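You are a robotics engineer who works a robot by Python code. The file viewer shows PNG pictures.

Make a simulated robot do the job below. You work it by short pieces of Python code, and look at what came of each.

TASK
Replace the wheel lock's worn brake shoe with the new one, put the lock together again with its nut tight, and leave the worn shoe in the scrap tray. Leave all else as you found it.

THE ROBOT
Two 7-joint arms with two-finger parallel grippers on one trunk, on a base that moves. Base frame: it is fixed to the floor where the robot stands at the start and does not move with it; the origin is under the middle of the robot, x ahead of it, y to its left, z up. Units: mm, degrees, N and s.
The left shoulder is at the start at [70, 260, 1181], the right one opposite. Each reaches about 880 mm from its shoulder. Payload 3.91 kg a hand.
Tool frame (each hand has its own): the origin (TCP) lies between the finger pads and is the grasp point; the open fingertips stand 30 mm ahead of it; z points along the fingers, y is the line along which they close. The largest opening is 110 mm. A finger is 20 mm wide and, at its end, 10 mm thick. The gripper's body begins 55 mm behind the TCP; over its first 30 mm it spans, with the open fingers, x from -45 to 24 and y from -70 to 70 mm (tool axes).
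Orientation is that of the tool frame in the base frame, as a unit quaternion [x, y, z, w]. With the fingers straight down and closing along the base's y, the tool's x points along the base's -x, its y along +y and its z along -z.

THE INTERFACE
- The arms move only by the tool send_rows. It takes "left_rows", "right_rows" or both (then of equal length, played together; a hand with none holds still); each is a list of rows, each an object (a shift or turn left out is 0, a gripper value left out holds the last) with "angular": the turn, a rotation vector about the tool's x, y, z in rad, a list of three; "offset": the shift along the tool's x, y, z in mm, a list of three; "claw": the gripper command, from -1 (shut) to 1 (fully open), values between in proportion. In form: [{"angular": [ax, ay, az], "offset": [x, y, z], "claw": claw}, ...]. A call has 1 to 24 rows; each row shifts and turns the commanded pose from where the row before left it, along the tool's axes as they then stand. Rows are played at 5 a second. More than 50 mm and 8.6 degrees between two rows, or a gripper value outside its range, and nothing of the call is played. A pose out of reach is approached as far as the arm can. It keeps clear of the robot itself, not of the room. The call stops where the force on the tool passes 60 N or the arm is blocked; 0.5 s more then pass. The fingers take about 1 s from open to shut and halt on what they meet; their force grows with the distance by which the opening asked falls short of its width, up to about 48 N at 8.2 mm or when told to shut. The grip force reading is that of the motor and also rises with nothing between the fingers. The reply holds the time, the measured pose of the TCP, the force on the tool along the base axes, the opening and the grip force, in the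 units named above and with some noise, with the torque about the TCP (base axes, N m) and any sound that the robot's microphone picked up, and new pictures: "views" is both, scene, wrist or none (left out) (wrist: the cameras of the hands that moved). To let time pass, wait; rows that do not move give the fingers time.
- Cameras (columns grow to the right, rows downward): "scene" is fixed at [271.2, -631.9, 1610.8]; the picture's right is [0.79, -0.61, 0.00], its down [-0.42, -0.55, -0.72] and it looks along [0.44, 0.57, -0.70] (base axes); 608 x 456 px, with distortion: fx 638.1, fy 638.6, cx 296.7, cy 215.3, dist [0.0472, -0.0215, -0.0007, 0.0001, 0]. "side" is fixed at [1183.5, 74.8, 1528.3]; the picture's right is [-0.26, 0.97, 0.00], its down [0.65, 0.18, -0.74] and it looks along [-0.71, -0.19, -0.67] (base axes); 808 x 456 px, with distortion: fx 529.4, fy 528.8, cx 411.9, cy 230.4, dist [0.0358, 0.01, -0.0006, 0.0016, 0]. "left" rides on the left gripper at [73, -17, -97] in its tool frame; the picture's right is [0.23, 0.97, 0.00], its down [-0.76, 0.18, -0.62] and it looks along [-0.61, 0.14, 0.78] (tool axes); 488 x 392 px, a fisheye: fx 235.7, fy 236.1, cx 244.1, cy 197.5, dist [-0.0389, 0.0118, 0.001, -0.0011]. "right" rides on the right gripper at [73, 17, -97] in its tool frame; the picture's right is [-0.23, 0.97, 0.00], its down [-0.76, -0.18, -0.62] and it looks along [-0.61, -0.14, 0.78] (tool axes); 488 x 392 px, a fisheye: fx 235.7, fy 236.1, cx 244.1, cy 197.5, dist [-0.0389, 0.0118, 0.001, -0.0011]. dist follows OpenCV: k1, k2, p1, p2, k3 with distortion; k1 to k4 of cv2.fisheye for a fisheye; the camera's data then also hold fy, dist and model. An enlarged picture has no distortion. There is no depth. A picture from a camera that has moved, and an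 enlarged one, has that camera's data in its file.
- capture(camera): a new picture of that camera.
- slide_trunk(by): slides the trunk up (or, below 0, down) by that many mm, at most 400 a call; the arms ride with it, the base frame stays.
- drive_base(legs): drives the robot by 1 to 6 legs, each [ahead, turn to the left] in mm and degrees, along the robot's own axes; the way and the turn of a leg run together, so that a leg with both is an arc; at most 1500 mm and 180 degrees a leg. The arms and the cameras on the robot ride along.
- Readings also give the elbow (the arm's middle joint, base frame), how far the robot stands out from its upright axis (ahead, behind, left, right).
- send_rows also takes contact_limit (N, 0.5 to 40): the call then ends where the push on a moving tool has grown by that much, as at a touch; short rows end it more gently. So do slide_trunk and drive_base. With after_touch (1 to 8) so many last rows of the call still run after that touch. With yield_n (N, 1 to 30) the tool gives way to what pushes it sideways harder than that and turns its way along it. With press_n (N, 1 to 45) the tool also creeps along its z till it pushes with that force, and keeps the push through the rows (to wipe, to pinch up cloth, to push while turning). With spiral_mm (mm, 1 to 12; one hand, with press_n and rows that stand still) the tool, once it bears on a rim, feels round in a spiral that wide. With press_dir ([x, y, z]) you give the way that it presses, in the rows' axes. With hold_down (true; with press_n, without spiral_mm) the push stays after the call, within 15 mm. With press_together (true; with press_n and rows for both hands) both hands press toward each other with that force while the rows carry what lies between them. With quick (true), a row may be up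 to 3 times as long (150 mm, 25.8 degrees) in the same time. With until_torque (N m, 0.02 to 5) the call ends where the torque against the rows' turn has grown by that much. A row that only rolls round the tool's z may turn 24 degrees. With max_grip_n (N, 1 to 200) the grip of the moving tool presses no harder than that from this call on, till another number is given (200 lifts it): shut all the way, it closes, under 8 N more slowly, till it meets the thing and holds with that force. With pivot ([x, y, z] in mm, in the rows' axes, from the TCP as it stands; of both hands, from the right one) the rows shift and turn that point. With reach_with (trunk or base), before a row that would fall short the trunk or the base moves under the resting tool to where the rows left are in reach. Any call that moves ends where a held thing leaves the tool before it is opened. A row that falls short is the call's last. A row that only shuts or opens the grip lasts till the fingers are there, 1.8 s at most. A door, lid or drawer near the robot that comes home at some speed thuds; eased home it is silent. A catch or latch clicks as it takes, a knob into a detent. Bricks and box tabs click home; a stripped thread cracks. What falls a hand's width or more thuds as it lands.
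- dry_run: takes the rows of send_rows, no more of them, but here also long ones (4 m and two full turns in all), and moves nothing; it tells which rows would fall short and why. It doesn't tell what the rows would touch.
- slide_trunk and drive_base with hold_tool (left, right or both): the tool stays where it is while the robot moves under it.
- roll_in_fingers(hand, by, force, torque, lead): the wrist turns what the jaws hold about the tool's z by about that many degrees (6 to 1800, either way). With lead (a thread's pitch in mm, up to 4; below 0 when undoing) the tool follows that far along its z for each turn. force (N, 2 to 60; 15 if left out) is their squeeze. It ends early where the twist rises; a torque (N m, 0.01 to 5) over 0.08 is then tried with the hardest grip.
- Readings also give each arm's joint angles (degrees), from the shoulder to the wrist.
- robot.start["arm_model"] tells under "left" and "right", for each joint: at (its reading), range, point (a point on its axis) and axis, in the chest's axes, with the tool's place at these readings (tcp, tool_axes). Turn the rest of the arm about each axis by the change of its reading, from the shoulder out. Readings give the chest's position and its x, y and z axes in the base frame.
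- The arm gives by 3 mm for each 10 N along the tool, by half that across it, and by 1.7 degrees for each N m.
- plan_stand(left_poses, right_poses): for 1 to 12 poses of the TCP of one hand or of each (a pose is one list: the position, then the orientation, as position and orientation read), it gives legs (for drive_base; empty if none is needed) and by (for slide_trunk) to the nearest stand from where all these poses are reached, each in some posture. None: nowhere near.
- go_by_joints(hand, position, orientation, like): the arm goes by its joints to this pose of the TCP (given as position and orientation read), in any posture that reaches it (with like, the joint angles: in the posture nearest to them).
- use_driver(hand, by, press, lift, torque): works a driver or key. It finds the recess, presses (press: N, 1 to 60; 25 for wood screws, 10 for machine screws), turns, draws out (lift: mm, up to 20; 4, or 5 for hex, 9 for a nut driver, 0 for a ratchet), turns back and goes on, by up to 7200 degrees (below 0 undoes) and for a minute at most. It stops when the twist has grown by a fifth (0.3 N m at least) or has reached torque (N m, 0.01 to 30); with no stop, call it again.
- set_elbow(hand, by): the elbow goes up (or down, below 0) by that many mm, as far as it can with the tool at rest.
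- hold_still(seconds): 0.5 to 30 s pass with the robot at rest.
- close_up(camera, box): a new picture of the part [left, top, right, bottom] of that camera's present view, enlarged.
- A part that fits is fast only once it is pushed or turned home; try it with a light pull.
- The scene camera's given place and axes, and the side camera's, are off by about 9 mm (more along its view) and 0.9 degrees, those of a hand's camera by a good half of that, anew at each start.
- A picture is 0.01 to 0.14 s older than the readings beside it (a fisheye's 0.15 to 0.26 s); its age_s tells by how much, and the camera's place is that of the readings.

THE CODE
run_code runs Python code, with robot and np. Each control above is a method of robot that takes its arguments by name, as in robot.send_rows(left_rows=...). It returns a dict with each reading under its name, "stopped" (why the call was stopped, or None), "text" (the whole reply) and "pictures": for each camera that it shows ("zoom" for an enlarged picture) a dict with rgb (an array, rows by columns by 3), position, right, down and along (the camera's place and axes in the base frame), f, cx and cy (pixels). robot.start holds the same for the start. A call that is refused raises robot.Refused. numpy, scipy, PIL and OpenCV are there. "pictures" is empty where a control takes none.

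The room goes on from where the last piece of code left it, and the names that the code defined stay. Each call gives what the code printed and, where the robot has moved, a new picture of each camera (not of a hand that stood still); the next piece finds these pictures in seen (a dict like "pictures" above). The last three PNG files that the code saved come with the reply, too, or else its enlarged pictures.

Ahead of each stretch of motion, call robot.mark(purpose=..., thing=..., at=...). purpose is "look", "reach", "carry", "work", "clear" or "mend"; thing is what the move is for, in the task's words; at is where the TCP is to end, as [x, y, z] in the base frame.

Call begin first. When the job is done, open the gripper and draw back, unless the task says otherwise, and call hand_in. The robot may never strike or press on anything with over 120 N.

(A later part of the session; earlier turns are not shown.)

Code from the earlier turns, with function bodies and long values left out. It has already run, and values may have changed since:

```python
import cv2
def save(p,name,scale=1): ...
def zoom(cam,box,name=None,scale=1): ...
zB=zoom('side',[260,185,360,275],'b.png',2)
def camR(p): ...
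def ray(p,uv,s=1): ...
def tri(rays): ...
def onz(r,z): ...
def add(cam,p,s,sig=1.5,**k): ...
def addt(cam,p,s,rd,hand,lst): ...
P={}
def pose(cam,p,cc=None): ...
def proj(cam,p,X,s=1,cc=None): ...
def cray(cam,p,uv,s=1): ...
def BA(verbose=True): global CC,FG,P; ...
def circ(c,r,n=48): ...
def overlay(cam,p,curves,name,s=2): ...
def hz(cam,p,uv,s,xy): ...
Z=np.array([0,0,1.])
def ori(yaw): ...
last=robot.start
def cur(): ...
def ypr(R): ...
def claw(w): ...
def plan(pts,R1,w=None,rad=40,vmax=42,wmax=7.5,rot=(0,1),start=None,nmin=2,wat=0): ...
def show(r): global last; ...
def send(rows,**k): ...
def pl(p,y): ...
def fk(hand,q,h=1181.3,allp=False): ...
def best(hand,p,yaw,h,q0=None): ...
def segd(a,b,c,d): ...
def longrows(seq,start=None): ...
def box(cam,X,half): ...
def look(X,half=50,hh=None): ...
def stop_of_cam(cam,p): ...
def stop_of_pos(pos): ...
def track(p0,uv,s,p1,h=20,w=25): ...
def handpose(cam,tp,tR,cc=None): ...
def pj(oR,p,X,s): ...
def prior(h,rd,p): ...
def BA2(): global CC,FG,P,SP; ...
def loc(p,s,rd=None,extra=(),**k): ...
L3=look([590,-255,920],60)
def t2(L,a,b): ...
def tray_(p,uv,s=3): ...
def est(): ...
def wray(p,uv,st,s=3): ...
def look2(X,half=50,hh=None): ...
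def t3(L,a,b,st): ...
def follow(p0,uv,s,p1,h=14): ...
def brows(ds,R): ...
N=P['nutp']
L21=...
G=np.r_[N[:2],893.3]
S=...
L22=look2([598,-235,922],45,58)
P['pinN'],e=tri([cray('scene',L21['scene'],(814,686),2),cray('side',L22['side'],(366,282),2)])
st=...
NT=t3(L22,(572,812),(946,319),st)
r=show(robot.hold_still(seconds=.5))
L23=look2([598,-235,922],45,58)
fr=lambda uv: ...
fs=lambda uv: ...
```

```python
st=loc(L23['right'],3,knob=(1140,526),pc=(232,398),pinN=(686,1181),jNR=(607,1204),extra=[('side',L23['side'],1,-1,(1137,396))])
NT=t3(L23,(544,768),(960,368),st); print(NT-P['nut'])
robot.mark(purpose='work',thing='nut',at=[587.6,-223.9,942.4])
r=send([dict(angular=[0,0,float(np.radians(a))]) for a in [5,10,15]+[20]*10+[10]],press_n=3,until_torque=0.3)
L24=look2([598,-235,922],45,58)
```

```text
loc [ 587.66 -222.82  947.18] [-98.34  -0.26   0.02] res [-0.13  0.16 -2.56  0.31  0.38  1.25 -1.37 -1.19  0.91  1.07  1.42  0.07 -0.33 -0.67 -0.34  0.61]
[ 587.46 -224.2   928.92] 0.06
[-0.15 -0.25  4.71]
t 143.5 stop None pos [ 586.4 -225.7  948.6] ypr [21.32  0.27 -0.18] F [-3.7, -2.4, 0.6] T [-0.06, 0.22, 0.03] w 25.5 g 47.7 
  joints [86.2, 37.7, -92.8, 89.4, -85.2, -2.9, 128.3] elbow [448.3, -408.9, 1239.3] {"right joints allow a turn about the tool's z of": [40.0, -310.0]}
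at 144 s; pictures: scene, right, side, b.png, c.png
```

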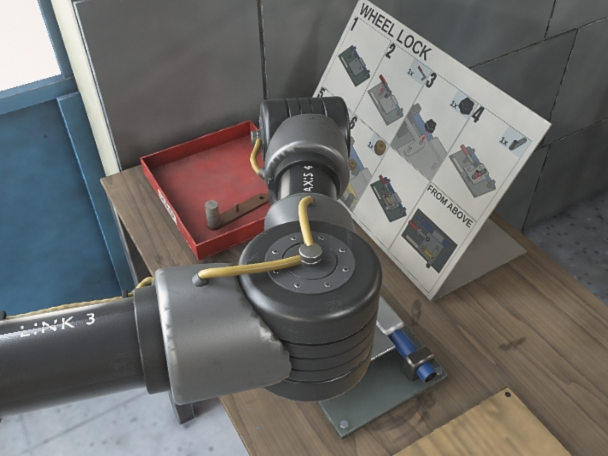

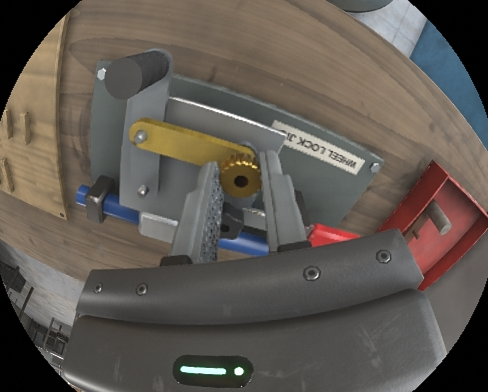

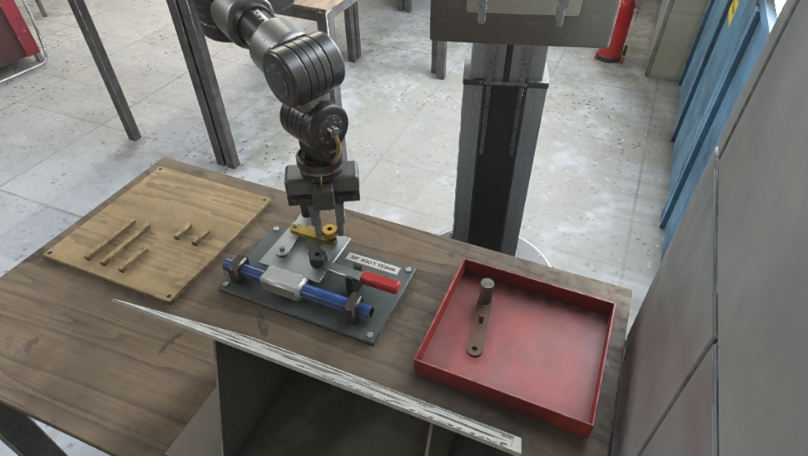

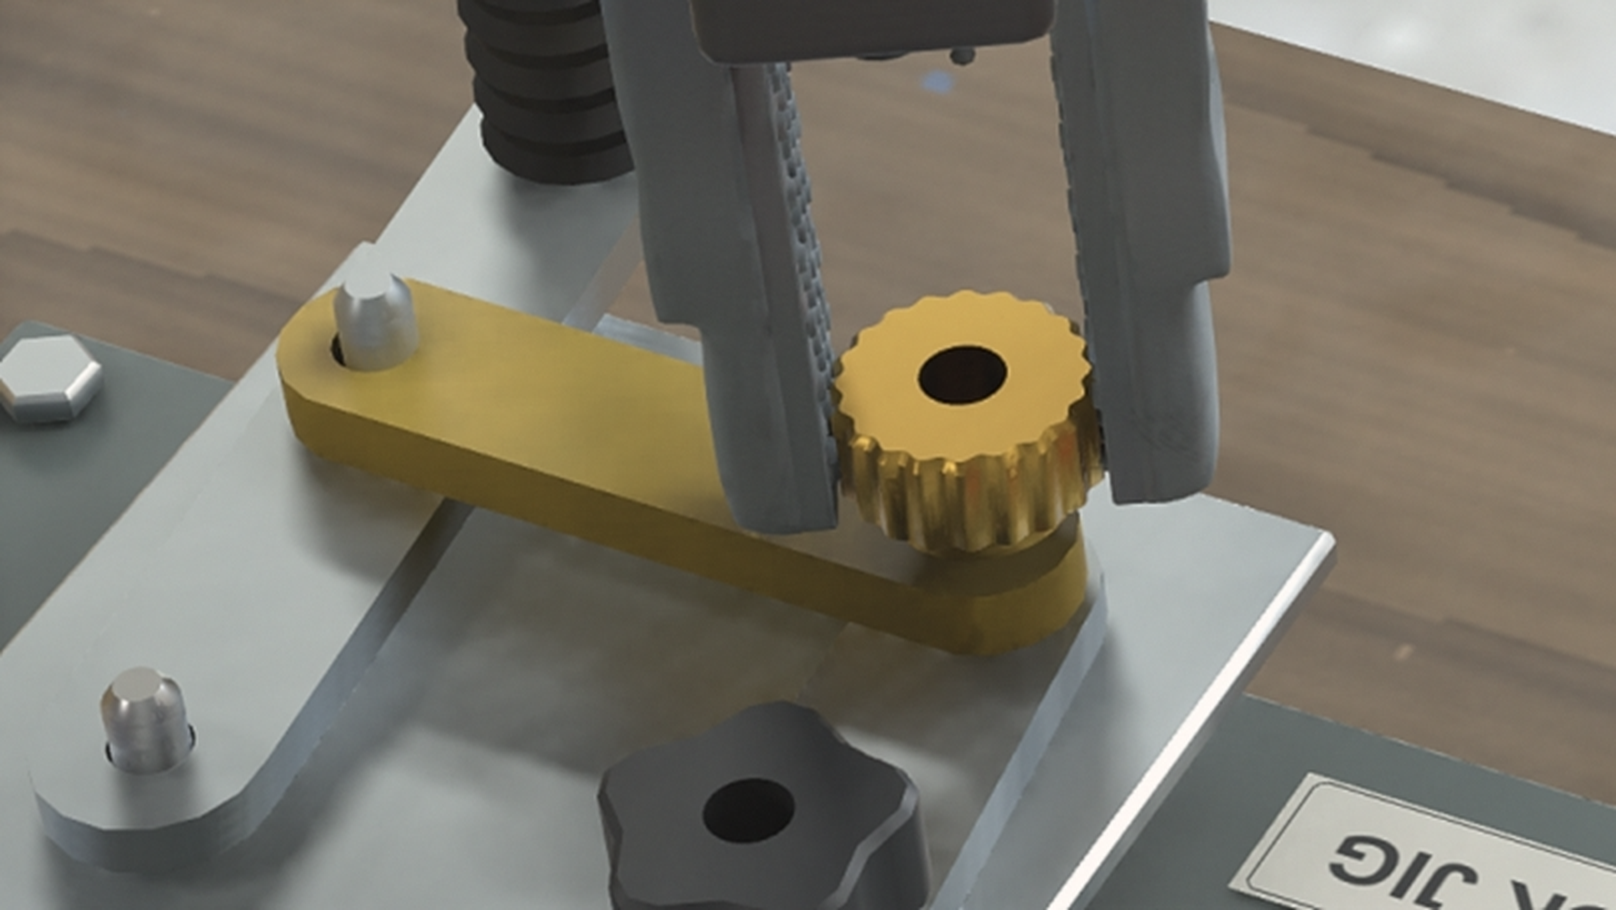

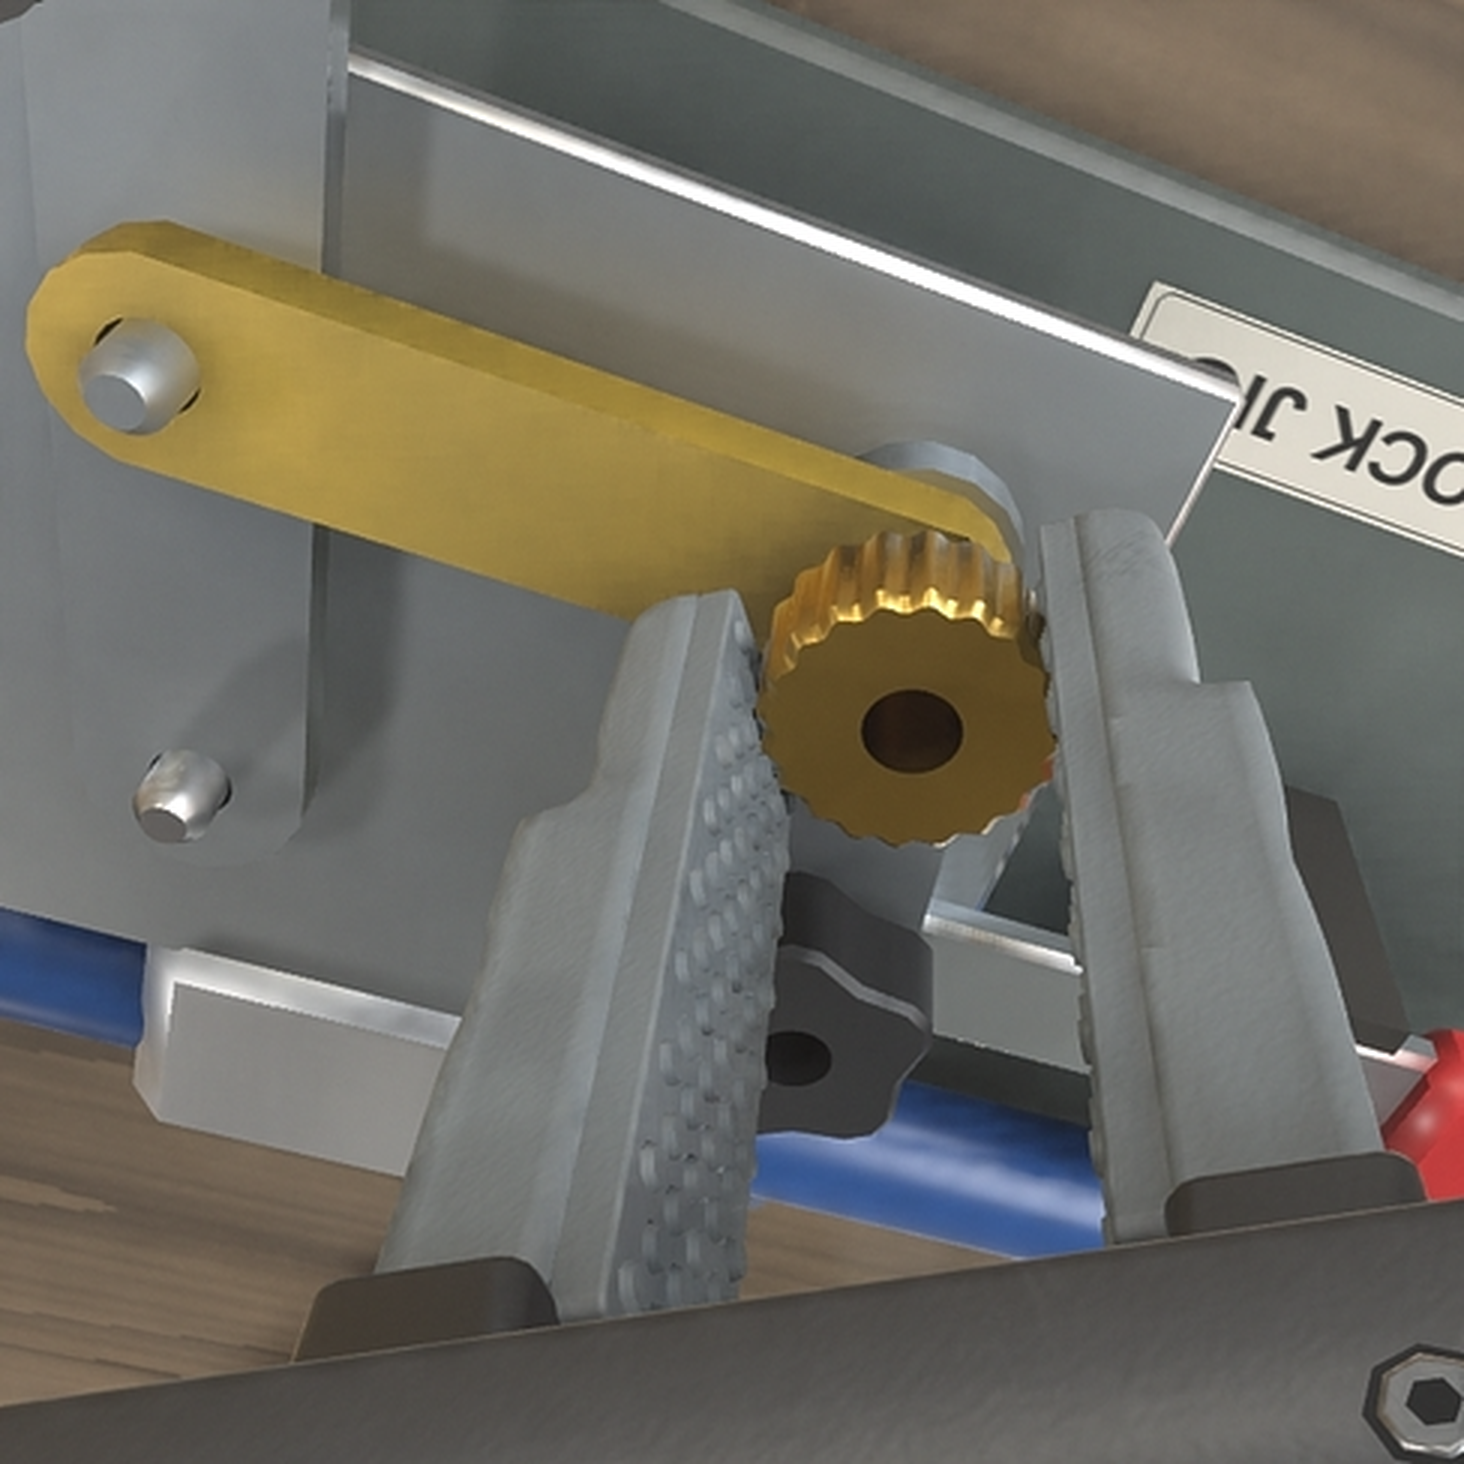

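```python
print(hz('side',L24['side'],(962,375),2,P['nut'])-P['nut'])
r=show(robot.roll_in_fingers(hand='right',by=1620,force=20,torque=0.7,lead=1.25))
L25=look2([598,-235,922],45,58)
```

```text
[ 0.01 -0.02  3.92]
t 213.3 stop None pos [ 587.3 -224.6  943.5] ypr [71.7  0.   0. ] F [-0.6, -0.2, 0.1] T [-0.04, -0.01, -0.03] w 40.4 g 0.1 
  joints [86.0, 37.9, -93.6, 89.3, -83.9, -3.0, 77.5] elbow [444.8, -410.2, 1235.3] {'left_mean force': [-0.14, 0.07, -0.29], 'right_mean force': [-0.35, -0.06, 0.35], 'fingers rolled': 1362.0, 'strokes': 11}
at 213 s; pictures: scene, right, side, b.png, c.png
```

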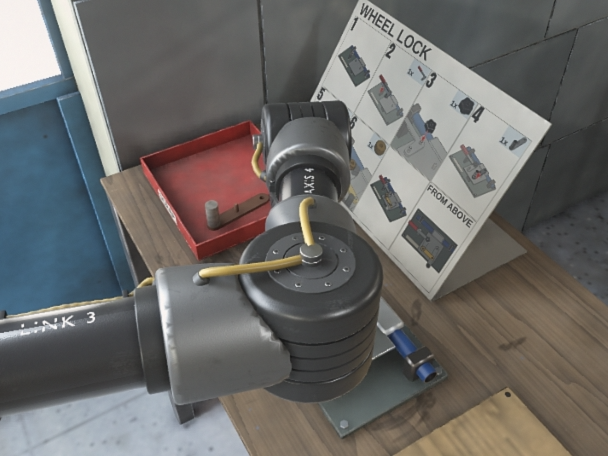

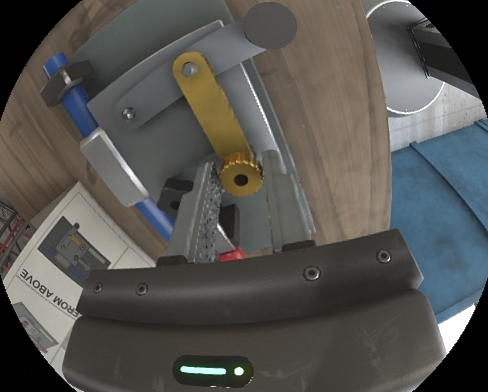

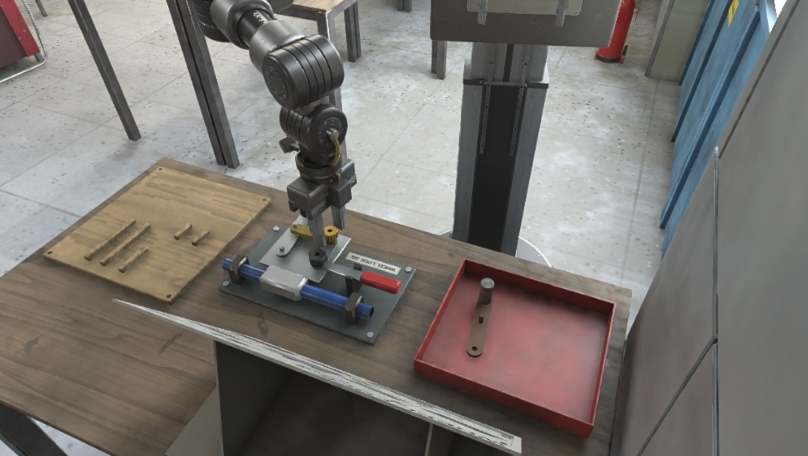

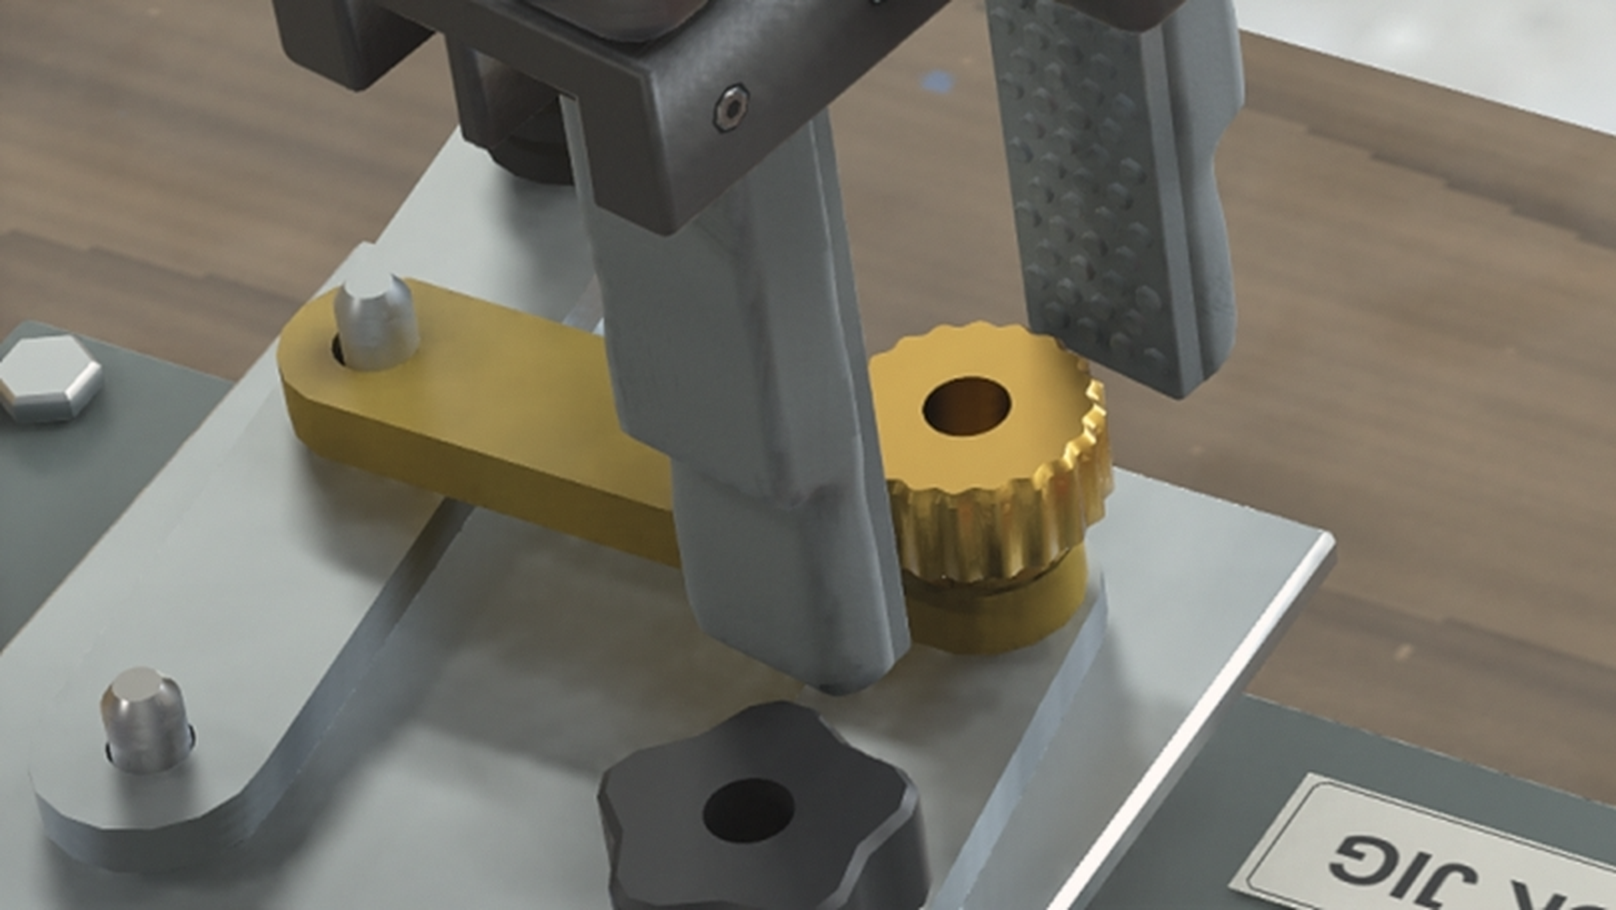

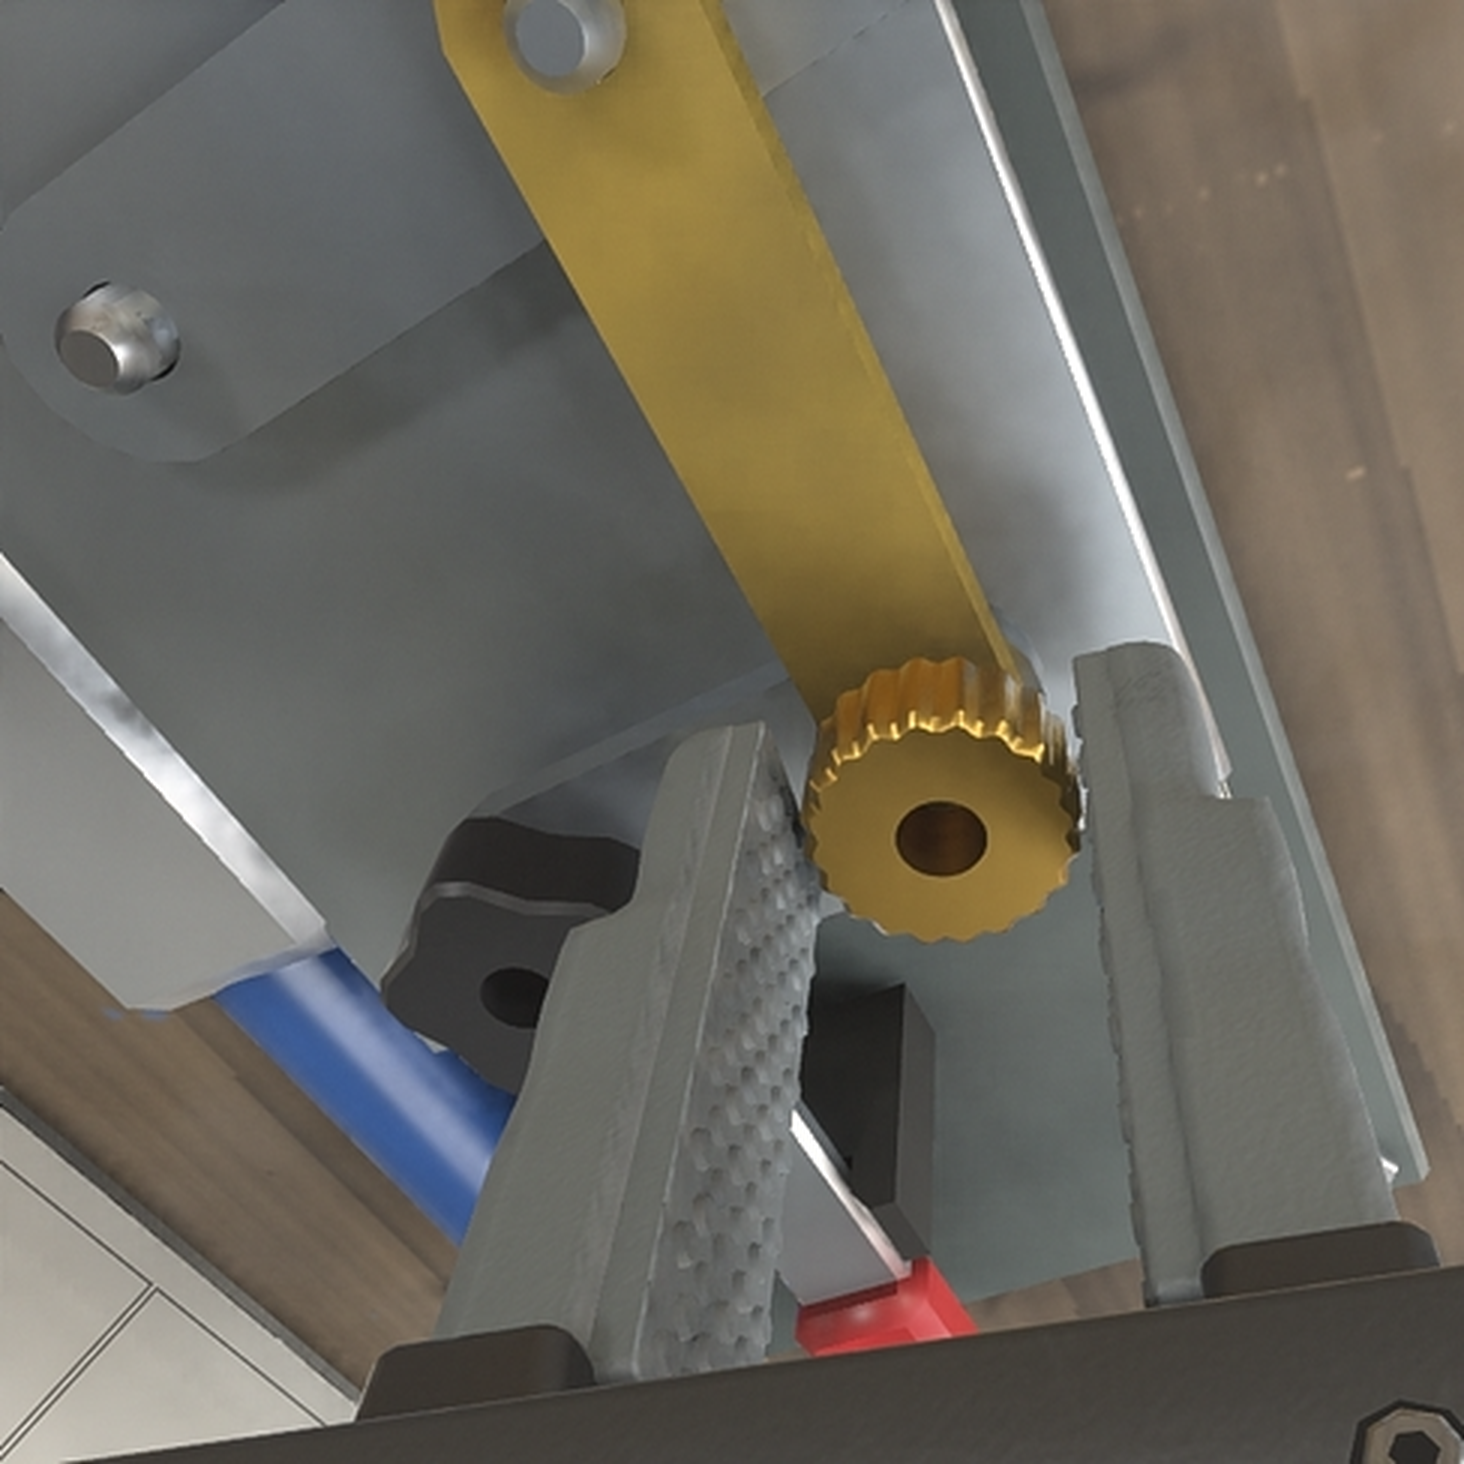

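```python
print(last['text'])
print(hz('side',L25['side'],(967,406),2,P['nut'])-P['nut'], hz('side',L3['side'],(1041,469),2,P['nut'])-P['nut'])
```

```text
clock: 213.3
left_position: [315.2, 25.7, 1223.9]
left_orientation: [-0.069, 0.998, -0.001, 0.0]
left_wrist_force: [0.2, -0.4, -0.3]
left_mean force: [-0.14, 0.07, -0.29]
left_ft_torque: [-0.01, -0.03, 0.01]
left_gripper_width: 110.1
left_grasp_force: 0.1
left_joint angles: [132.6, 0.2, -86.2, 118.1, -69.5, 38.4, -143.3]
left_elbow: [312.0, 277.6, 1521.8]
right_position: [587.3, -224.6, 943.5]
right_orientation: [-0.586, 0.811, 0.0, 0.0]
right_wrist_force: [-0.6, -0.2, 0.1]
right_mean force: [-0.35, -0.06, 0.35]
right_ft_torque: [-0.04, -0.01, -0.03]
right_gripper_width: 40.4
right_grasp_force: 0.1
right_joint angles: [86.0, 37.9, -93.6, 89.3, -83.9, -3.0, 77.5]
right_elbow: [444.8, -410.2, 1235.3]
trunk travel left (down, up): [-770.0, 170.0]
robot x, y, heading: [-2.3, -3.9, 8.1]
stands out: [612.0, 284.0, 323.0, 540.0]
chest position: [-0.2, -0.8, 1260.2]
chest axes: [[0.9906, 0.1371, -0.0002], [-0.1371, 0.9906, 0.0002], [0.0003, -0.0002, 1.0]]
fingers rolled: 1362.0
strokes: 11
[-0.02  0.03 -0.22] [ 0.02 -0.05 -0.06]
at 213 s; pictures: none, as the robot has not moved
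```

```python
r=send([dict(claw=-1)],max_grip_n=200)
r=send([dict(angular=[0,0,float(np.radians(2))])]*20,until_torque=0.6)
L26=look2([598,-235,922],45,58)
```

```text
t 214.1 stop None pos [ 587.1 -224.2  943.4] ypr [71.61  0.16 -0.03] F [0.3, -0.3, 2.2] T [-0.03, -0.09, -0.04] w 24.9 g 48.2 
  joints [86.0, 37.9, -93.6, 89.4, -83.9, -3.1, 77.7] elbow [444.8, -410.2, 1235.3] {'left_mean force': [-0.15, 0.25, -0.13], 'right_mean force': [0.56, -0.16, 0.08], "right joints allow a turn about the tool's z of": [90.0, -260.0]}
t 219.6 stop None pos [ 587.6 -225.9  942.8] ypr [32.41  0.22  0.06] F [-0.4, 0.6, 0.6] T [-0.01, -0.01, 0.37] w 24.5 g 48.3 
  joints [96.8, 36.0, -113.3, 92.2, -70.6, 4.8, 121.3] elbow [452.4, -401.7, 1284.0] {"right joints allow a turn about the tool's z of": [50.0, -300.0]}
at 220 s; pictures: scene, right, side, b.png, c.png
```

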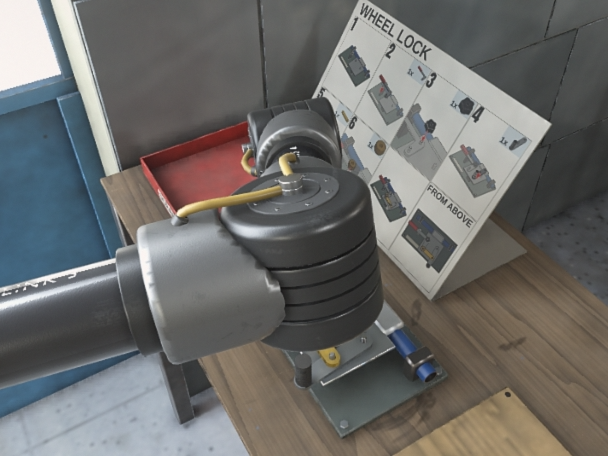

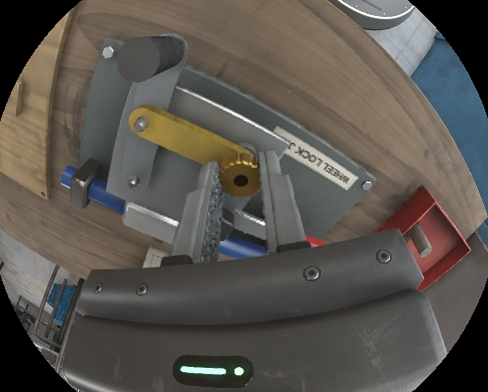

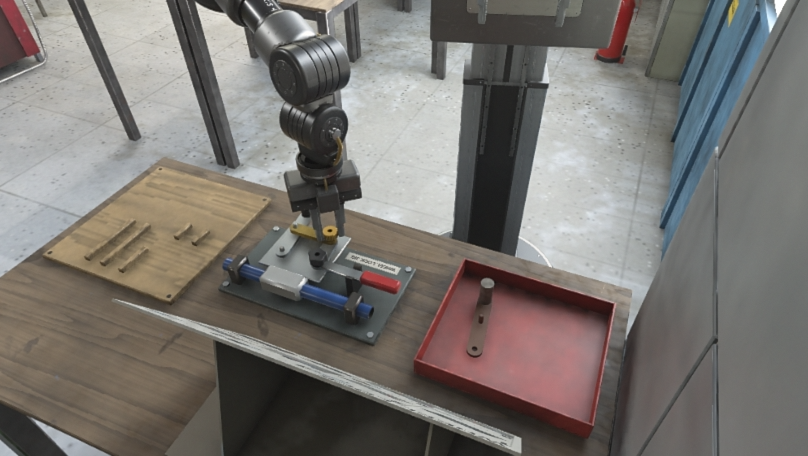

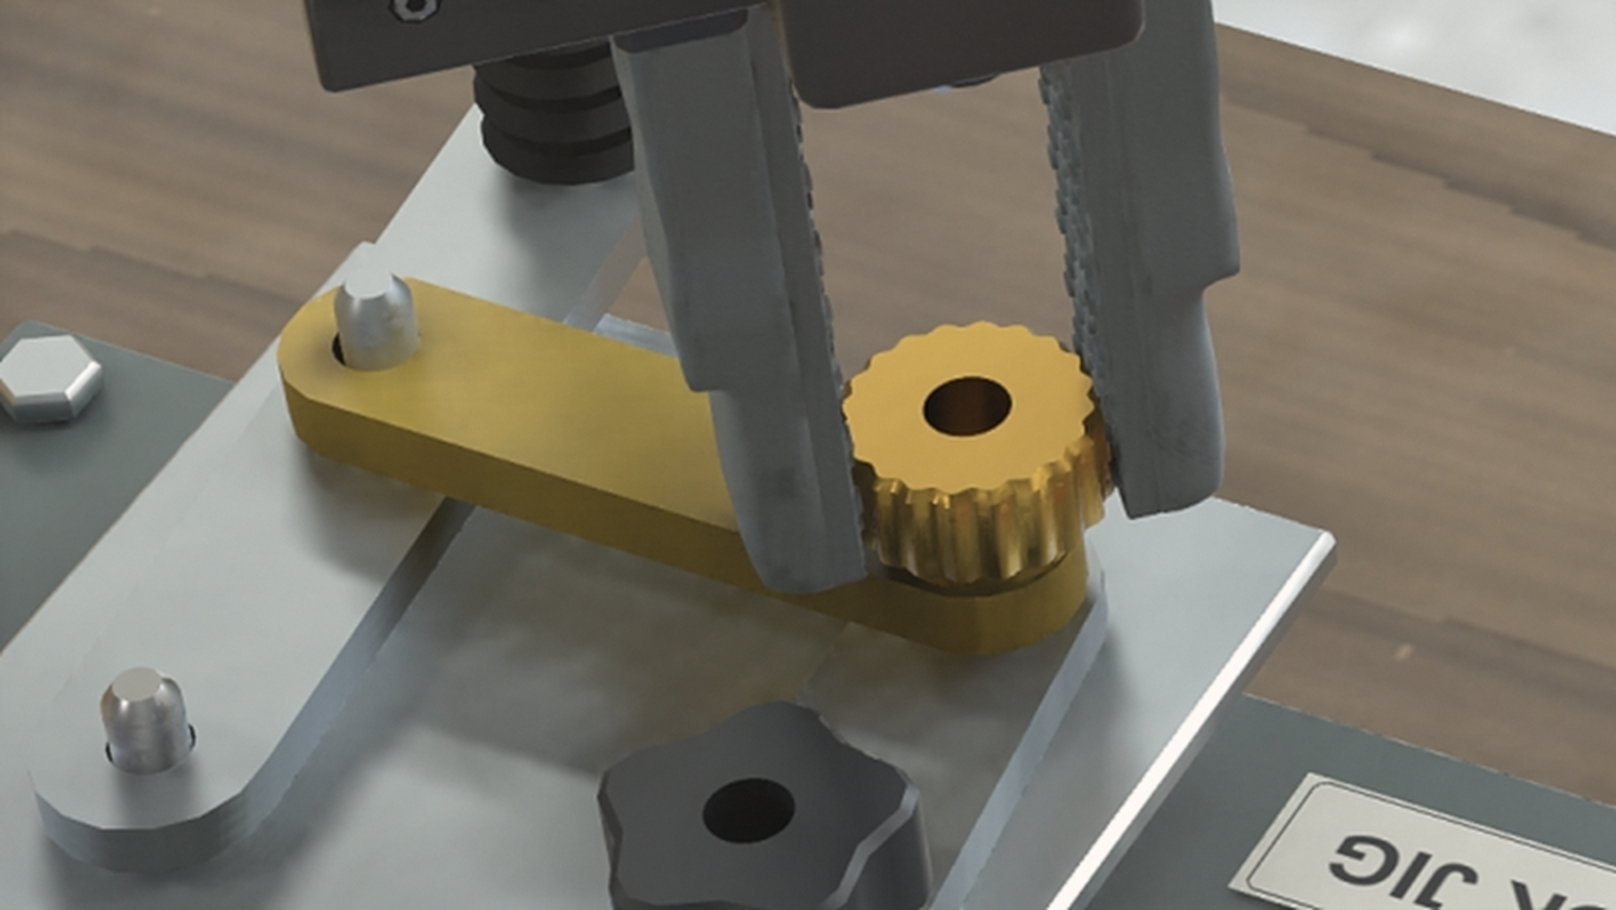

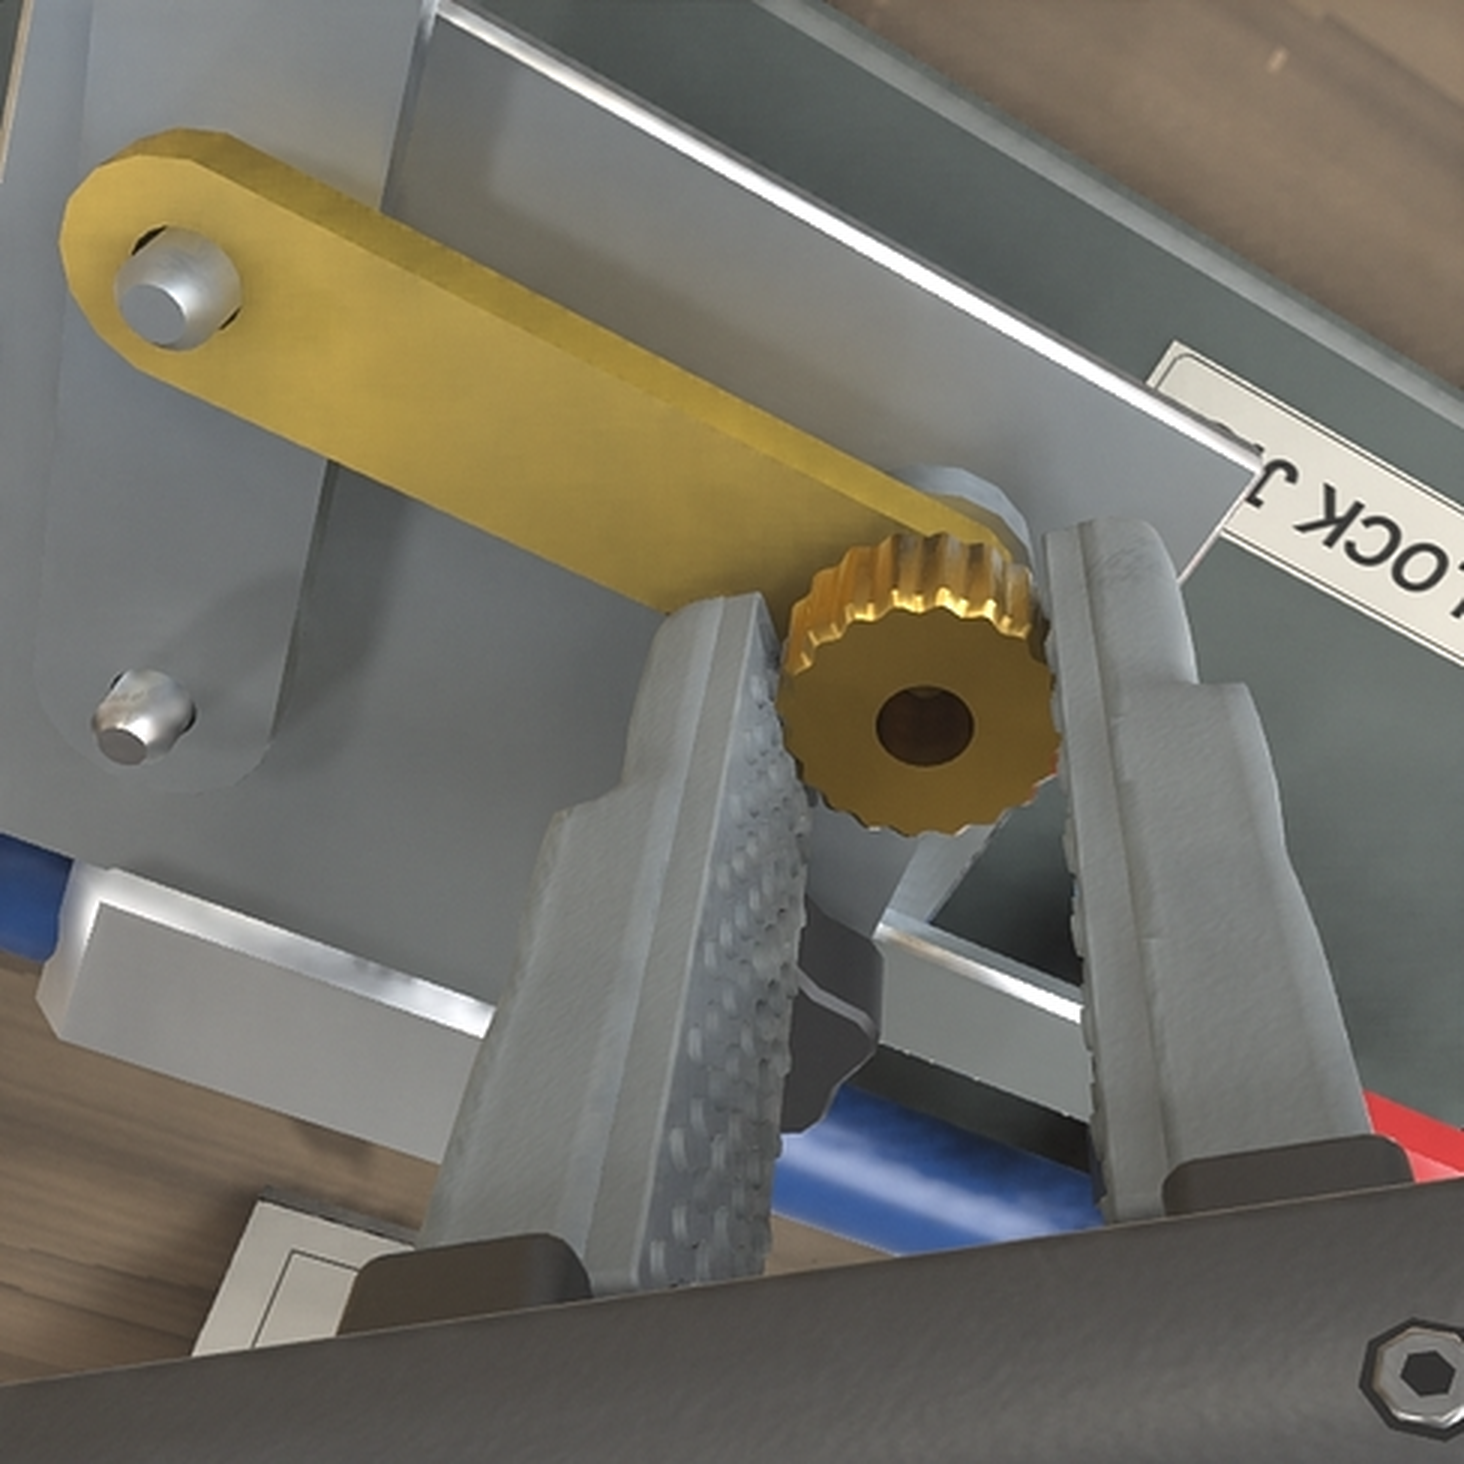

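```python
for uv in [(967,406),(975,326),(975,492),(925,490),(1025,485),(749,810)]:
    print(uv,track(L25['side'],uv,2,L26['side'],h=26 if uv[1] in(406,810) else 7,w=4))
def phase(p,z=924.05):
    a=np.radians(np.arange(-15,75,.5)); X=np.c_[P['nut'][0]+12.2*np.cos(a),P['nut'][1]+12.2*np.sin(a),np.full(len(a),z-.2)]
    uv=proj('side',p,X,1).astype(np.float32); g=cv2.remap(cv2.cvtColor(p['rgb'],cv2.COLOR_RGB2GRAY).astype(np.float32),uv[None,:,0],uv[None,:,1],cv2.INTER_LINEAR)[0]; g-=g.mean()
    c=(g*np.exp(-20j*a)).mean(); return round(np.degrees(np.angle(c))/20,2),round(abs(c),1)
print(phase(L25['side']),phase(L26['side']),phase(zB,924.2))
save(np.hstack([L25['side']['rgb'][140:320,400:580],L26['side']['rgb'][140:320,400:580]]),'a.png',4)
```

```text
(967, 406) (array([0.3 , 0.09]), np.float32(0.997499))
(975, 326) (array([ 2.33, -0.  ]), np.float32(0.9973614))
(975, 492) (array([-2.54,  0.05]), np.float32(0.97066903))
(925, 490) (array([-3.42, -0.3 ]), np.float32(0.92019963))
(1025, 485) (array([-1.45,  0.89]), np.float32(0.93451554))
(749, 810) (array([-0.41,  0.19]), np.float32(0.96498674))
(np.float64(1.08), np.float64(15.5)) (np.float64(3.0), np.float64(11.5)) (np.float64(5.91), np.float64(10.4))
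at 220 s; pictures: a.png
```

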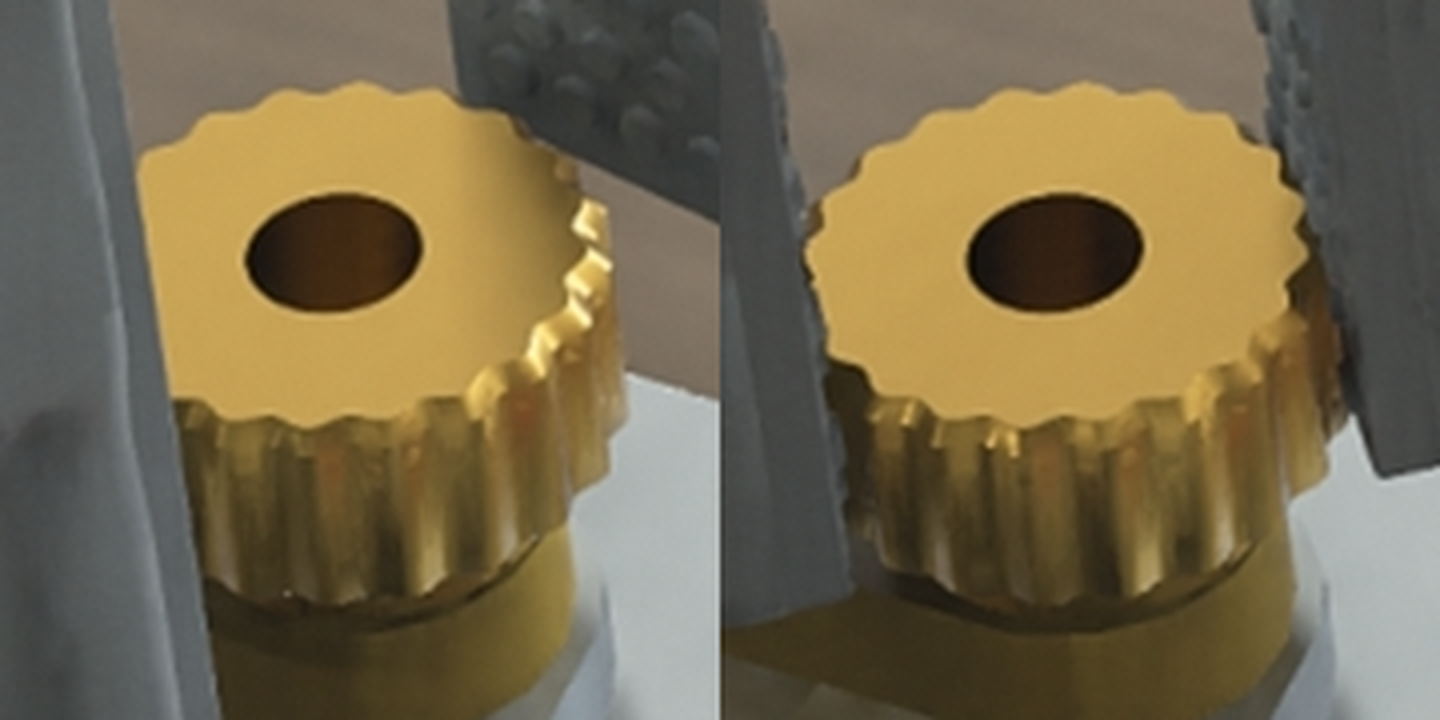

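```python
r=send([dict(angular=[0,0,float(np.radians(3))])]*3,until_torque=0.5)
L27=look2([598,-235,922],45,58)
for uv in [(967,406),(975,326),(975,492),(749,810)]:
    try: print(uv,track(L26['side'],uv,2,L27['side'],h=26 if uv[1] in(406,810) else 7,w=11))
    except Exception as e: print(uv,e)
print(phase(L26['side']),phase(L27['side']))
save(np.hstack([L26['side']['rgb'][140:320,400:580],L27['side']['rgb'][140:320,400:580]]),'a.png',4)
```

```text
t 220.4 stop None pos [ 587.7 -225.7  942.8] ypr [23.32  0.14 -0.09] F [0.1, 0.4, 0.1] T [0.03, 0.03, 0.38] w 24.6 g 48.3 
  joints [96.0, 36.2, -111.8, 92.1, -71.8, 4.2, 130.2] elbow [449.6, -402.2, 1281.2] {"right joints allow a turn about the tool's z of": [40.0, -310.0]}
(967, 406) (array([0.07, 0.  ]), np.float32(0.999542))
(975, 326) (array([ 0.48, -0.01]), np.float32(0.9975911))
(975, 492) (array([-0.43, -0.02]), np.float32(0.9963947))
(749, 810) (array([ 0.04, -0.04]), np.float32(0.99775004))
(np.float64(3.0), np.float64(11.5)) (np.float64(4.06), np.float64(12.7))
at 220 s; pictures: scene, right, side, b.png, c.png, a.png
```

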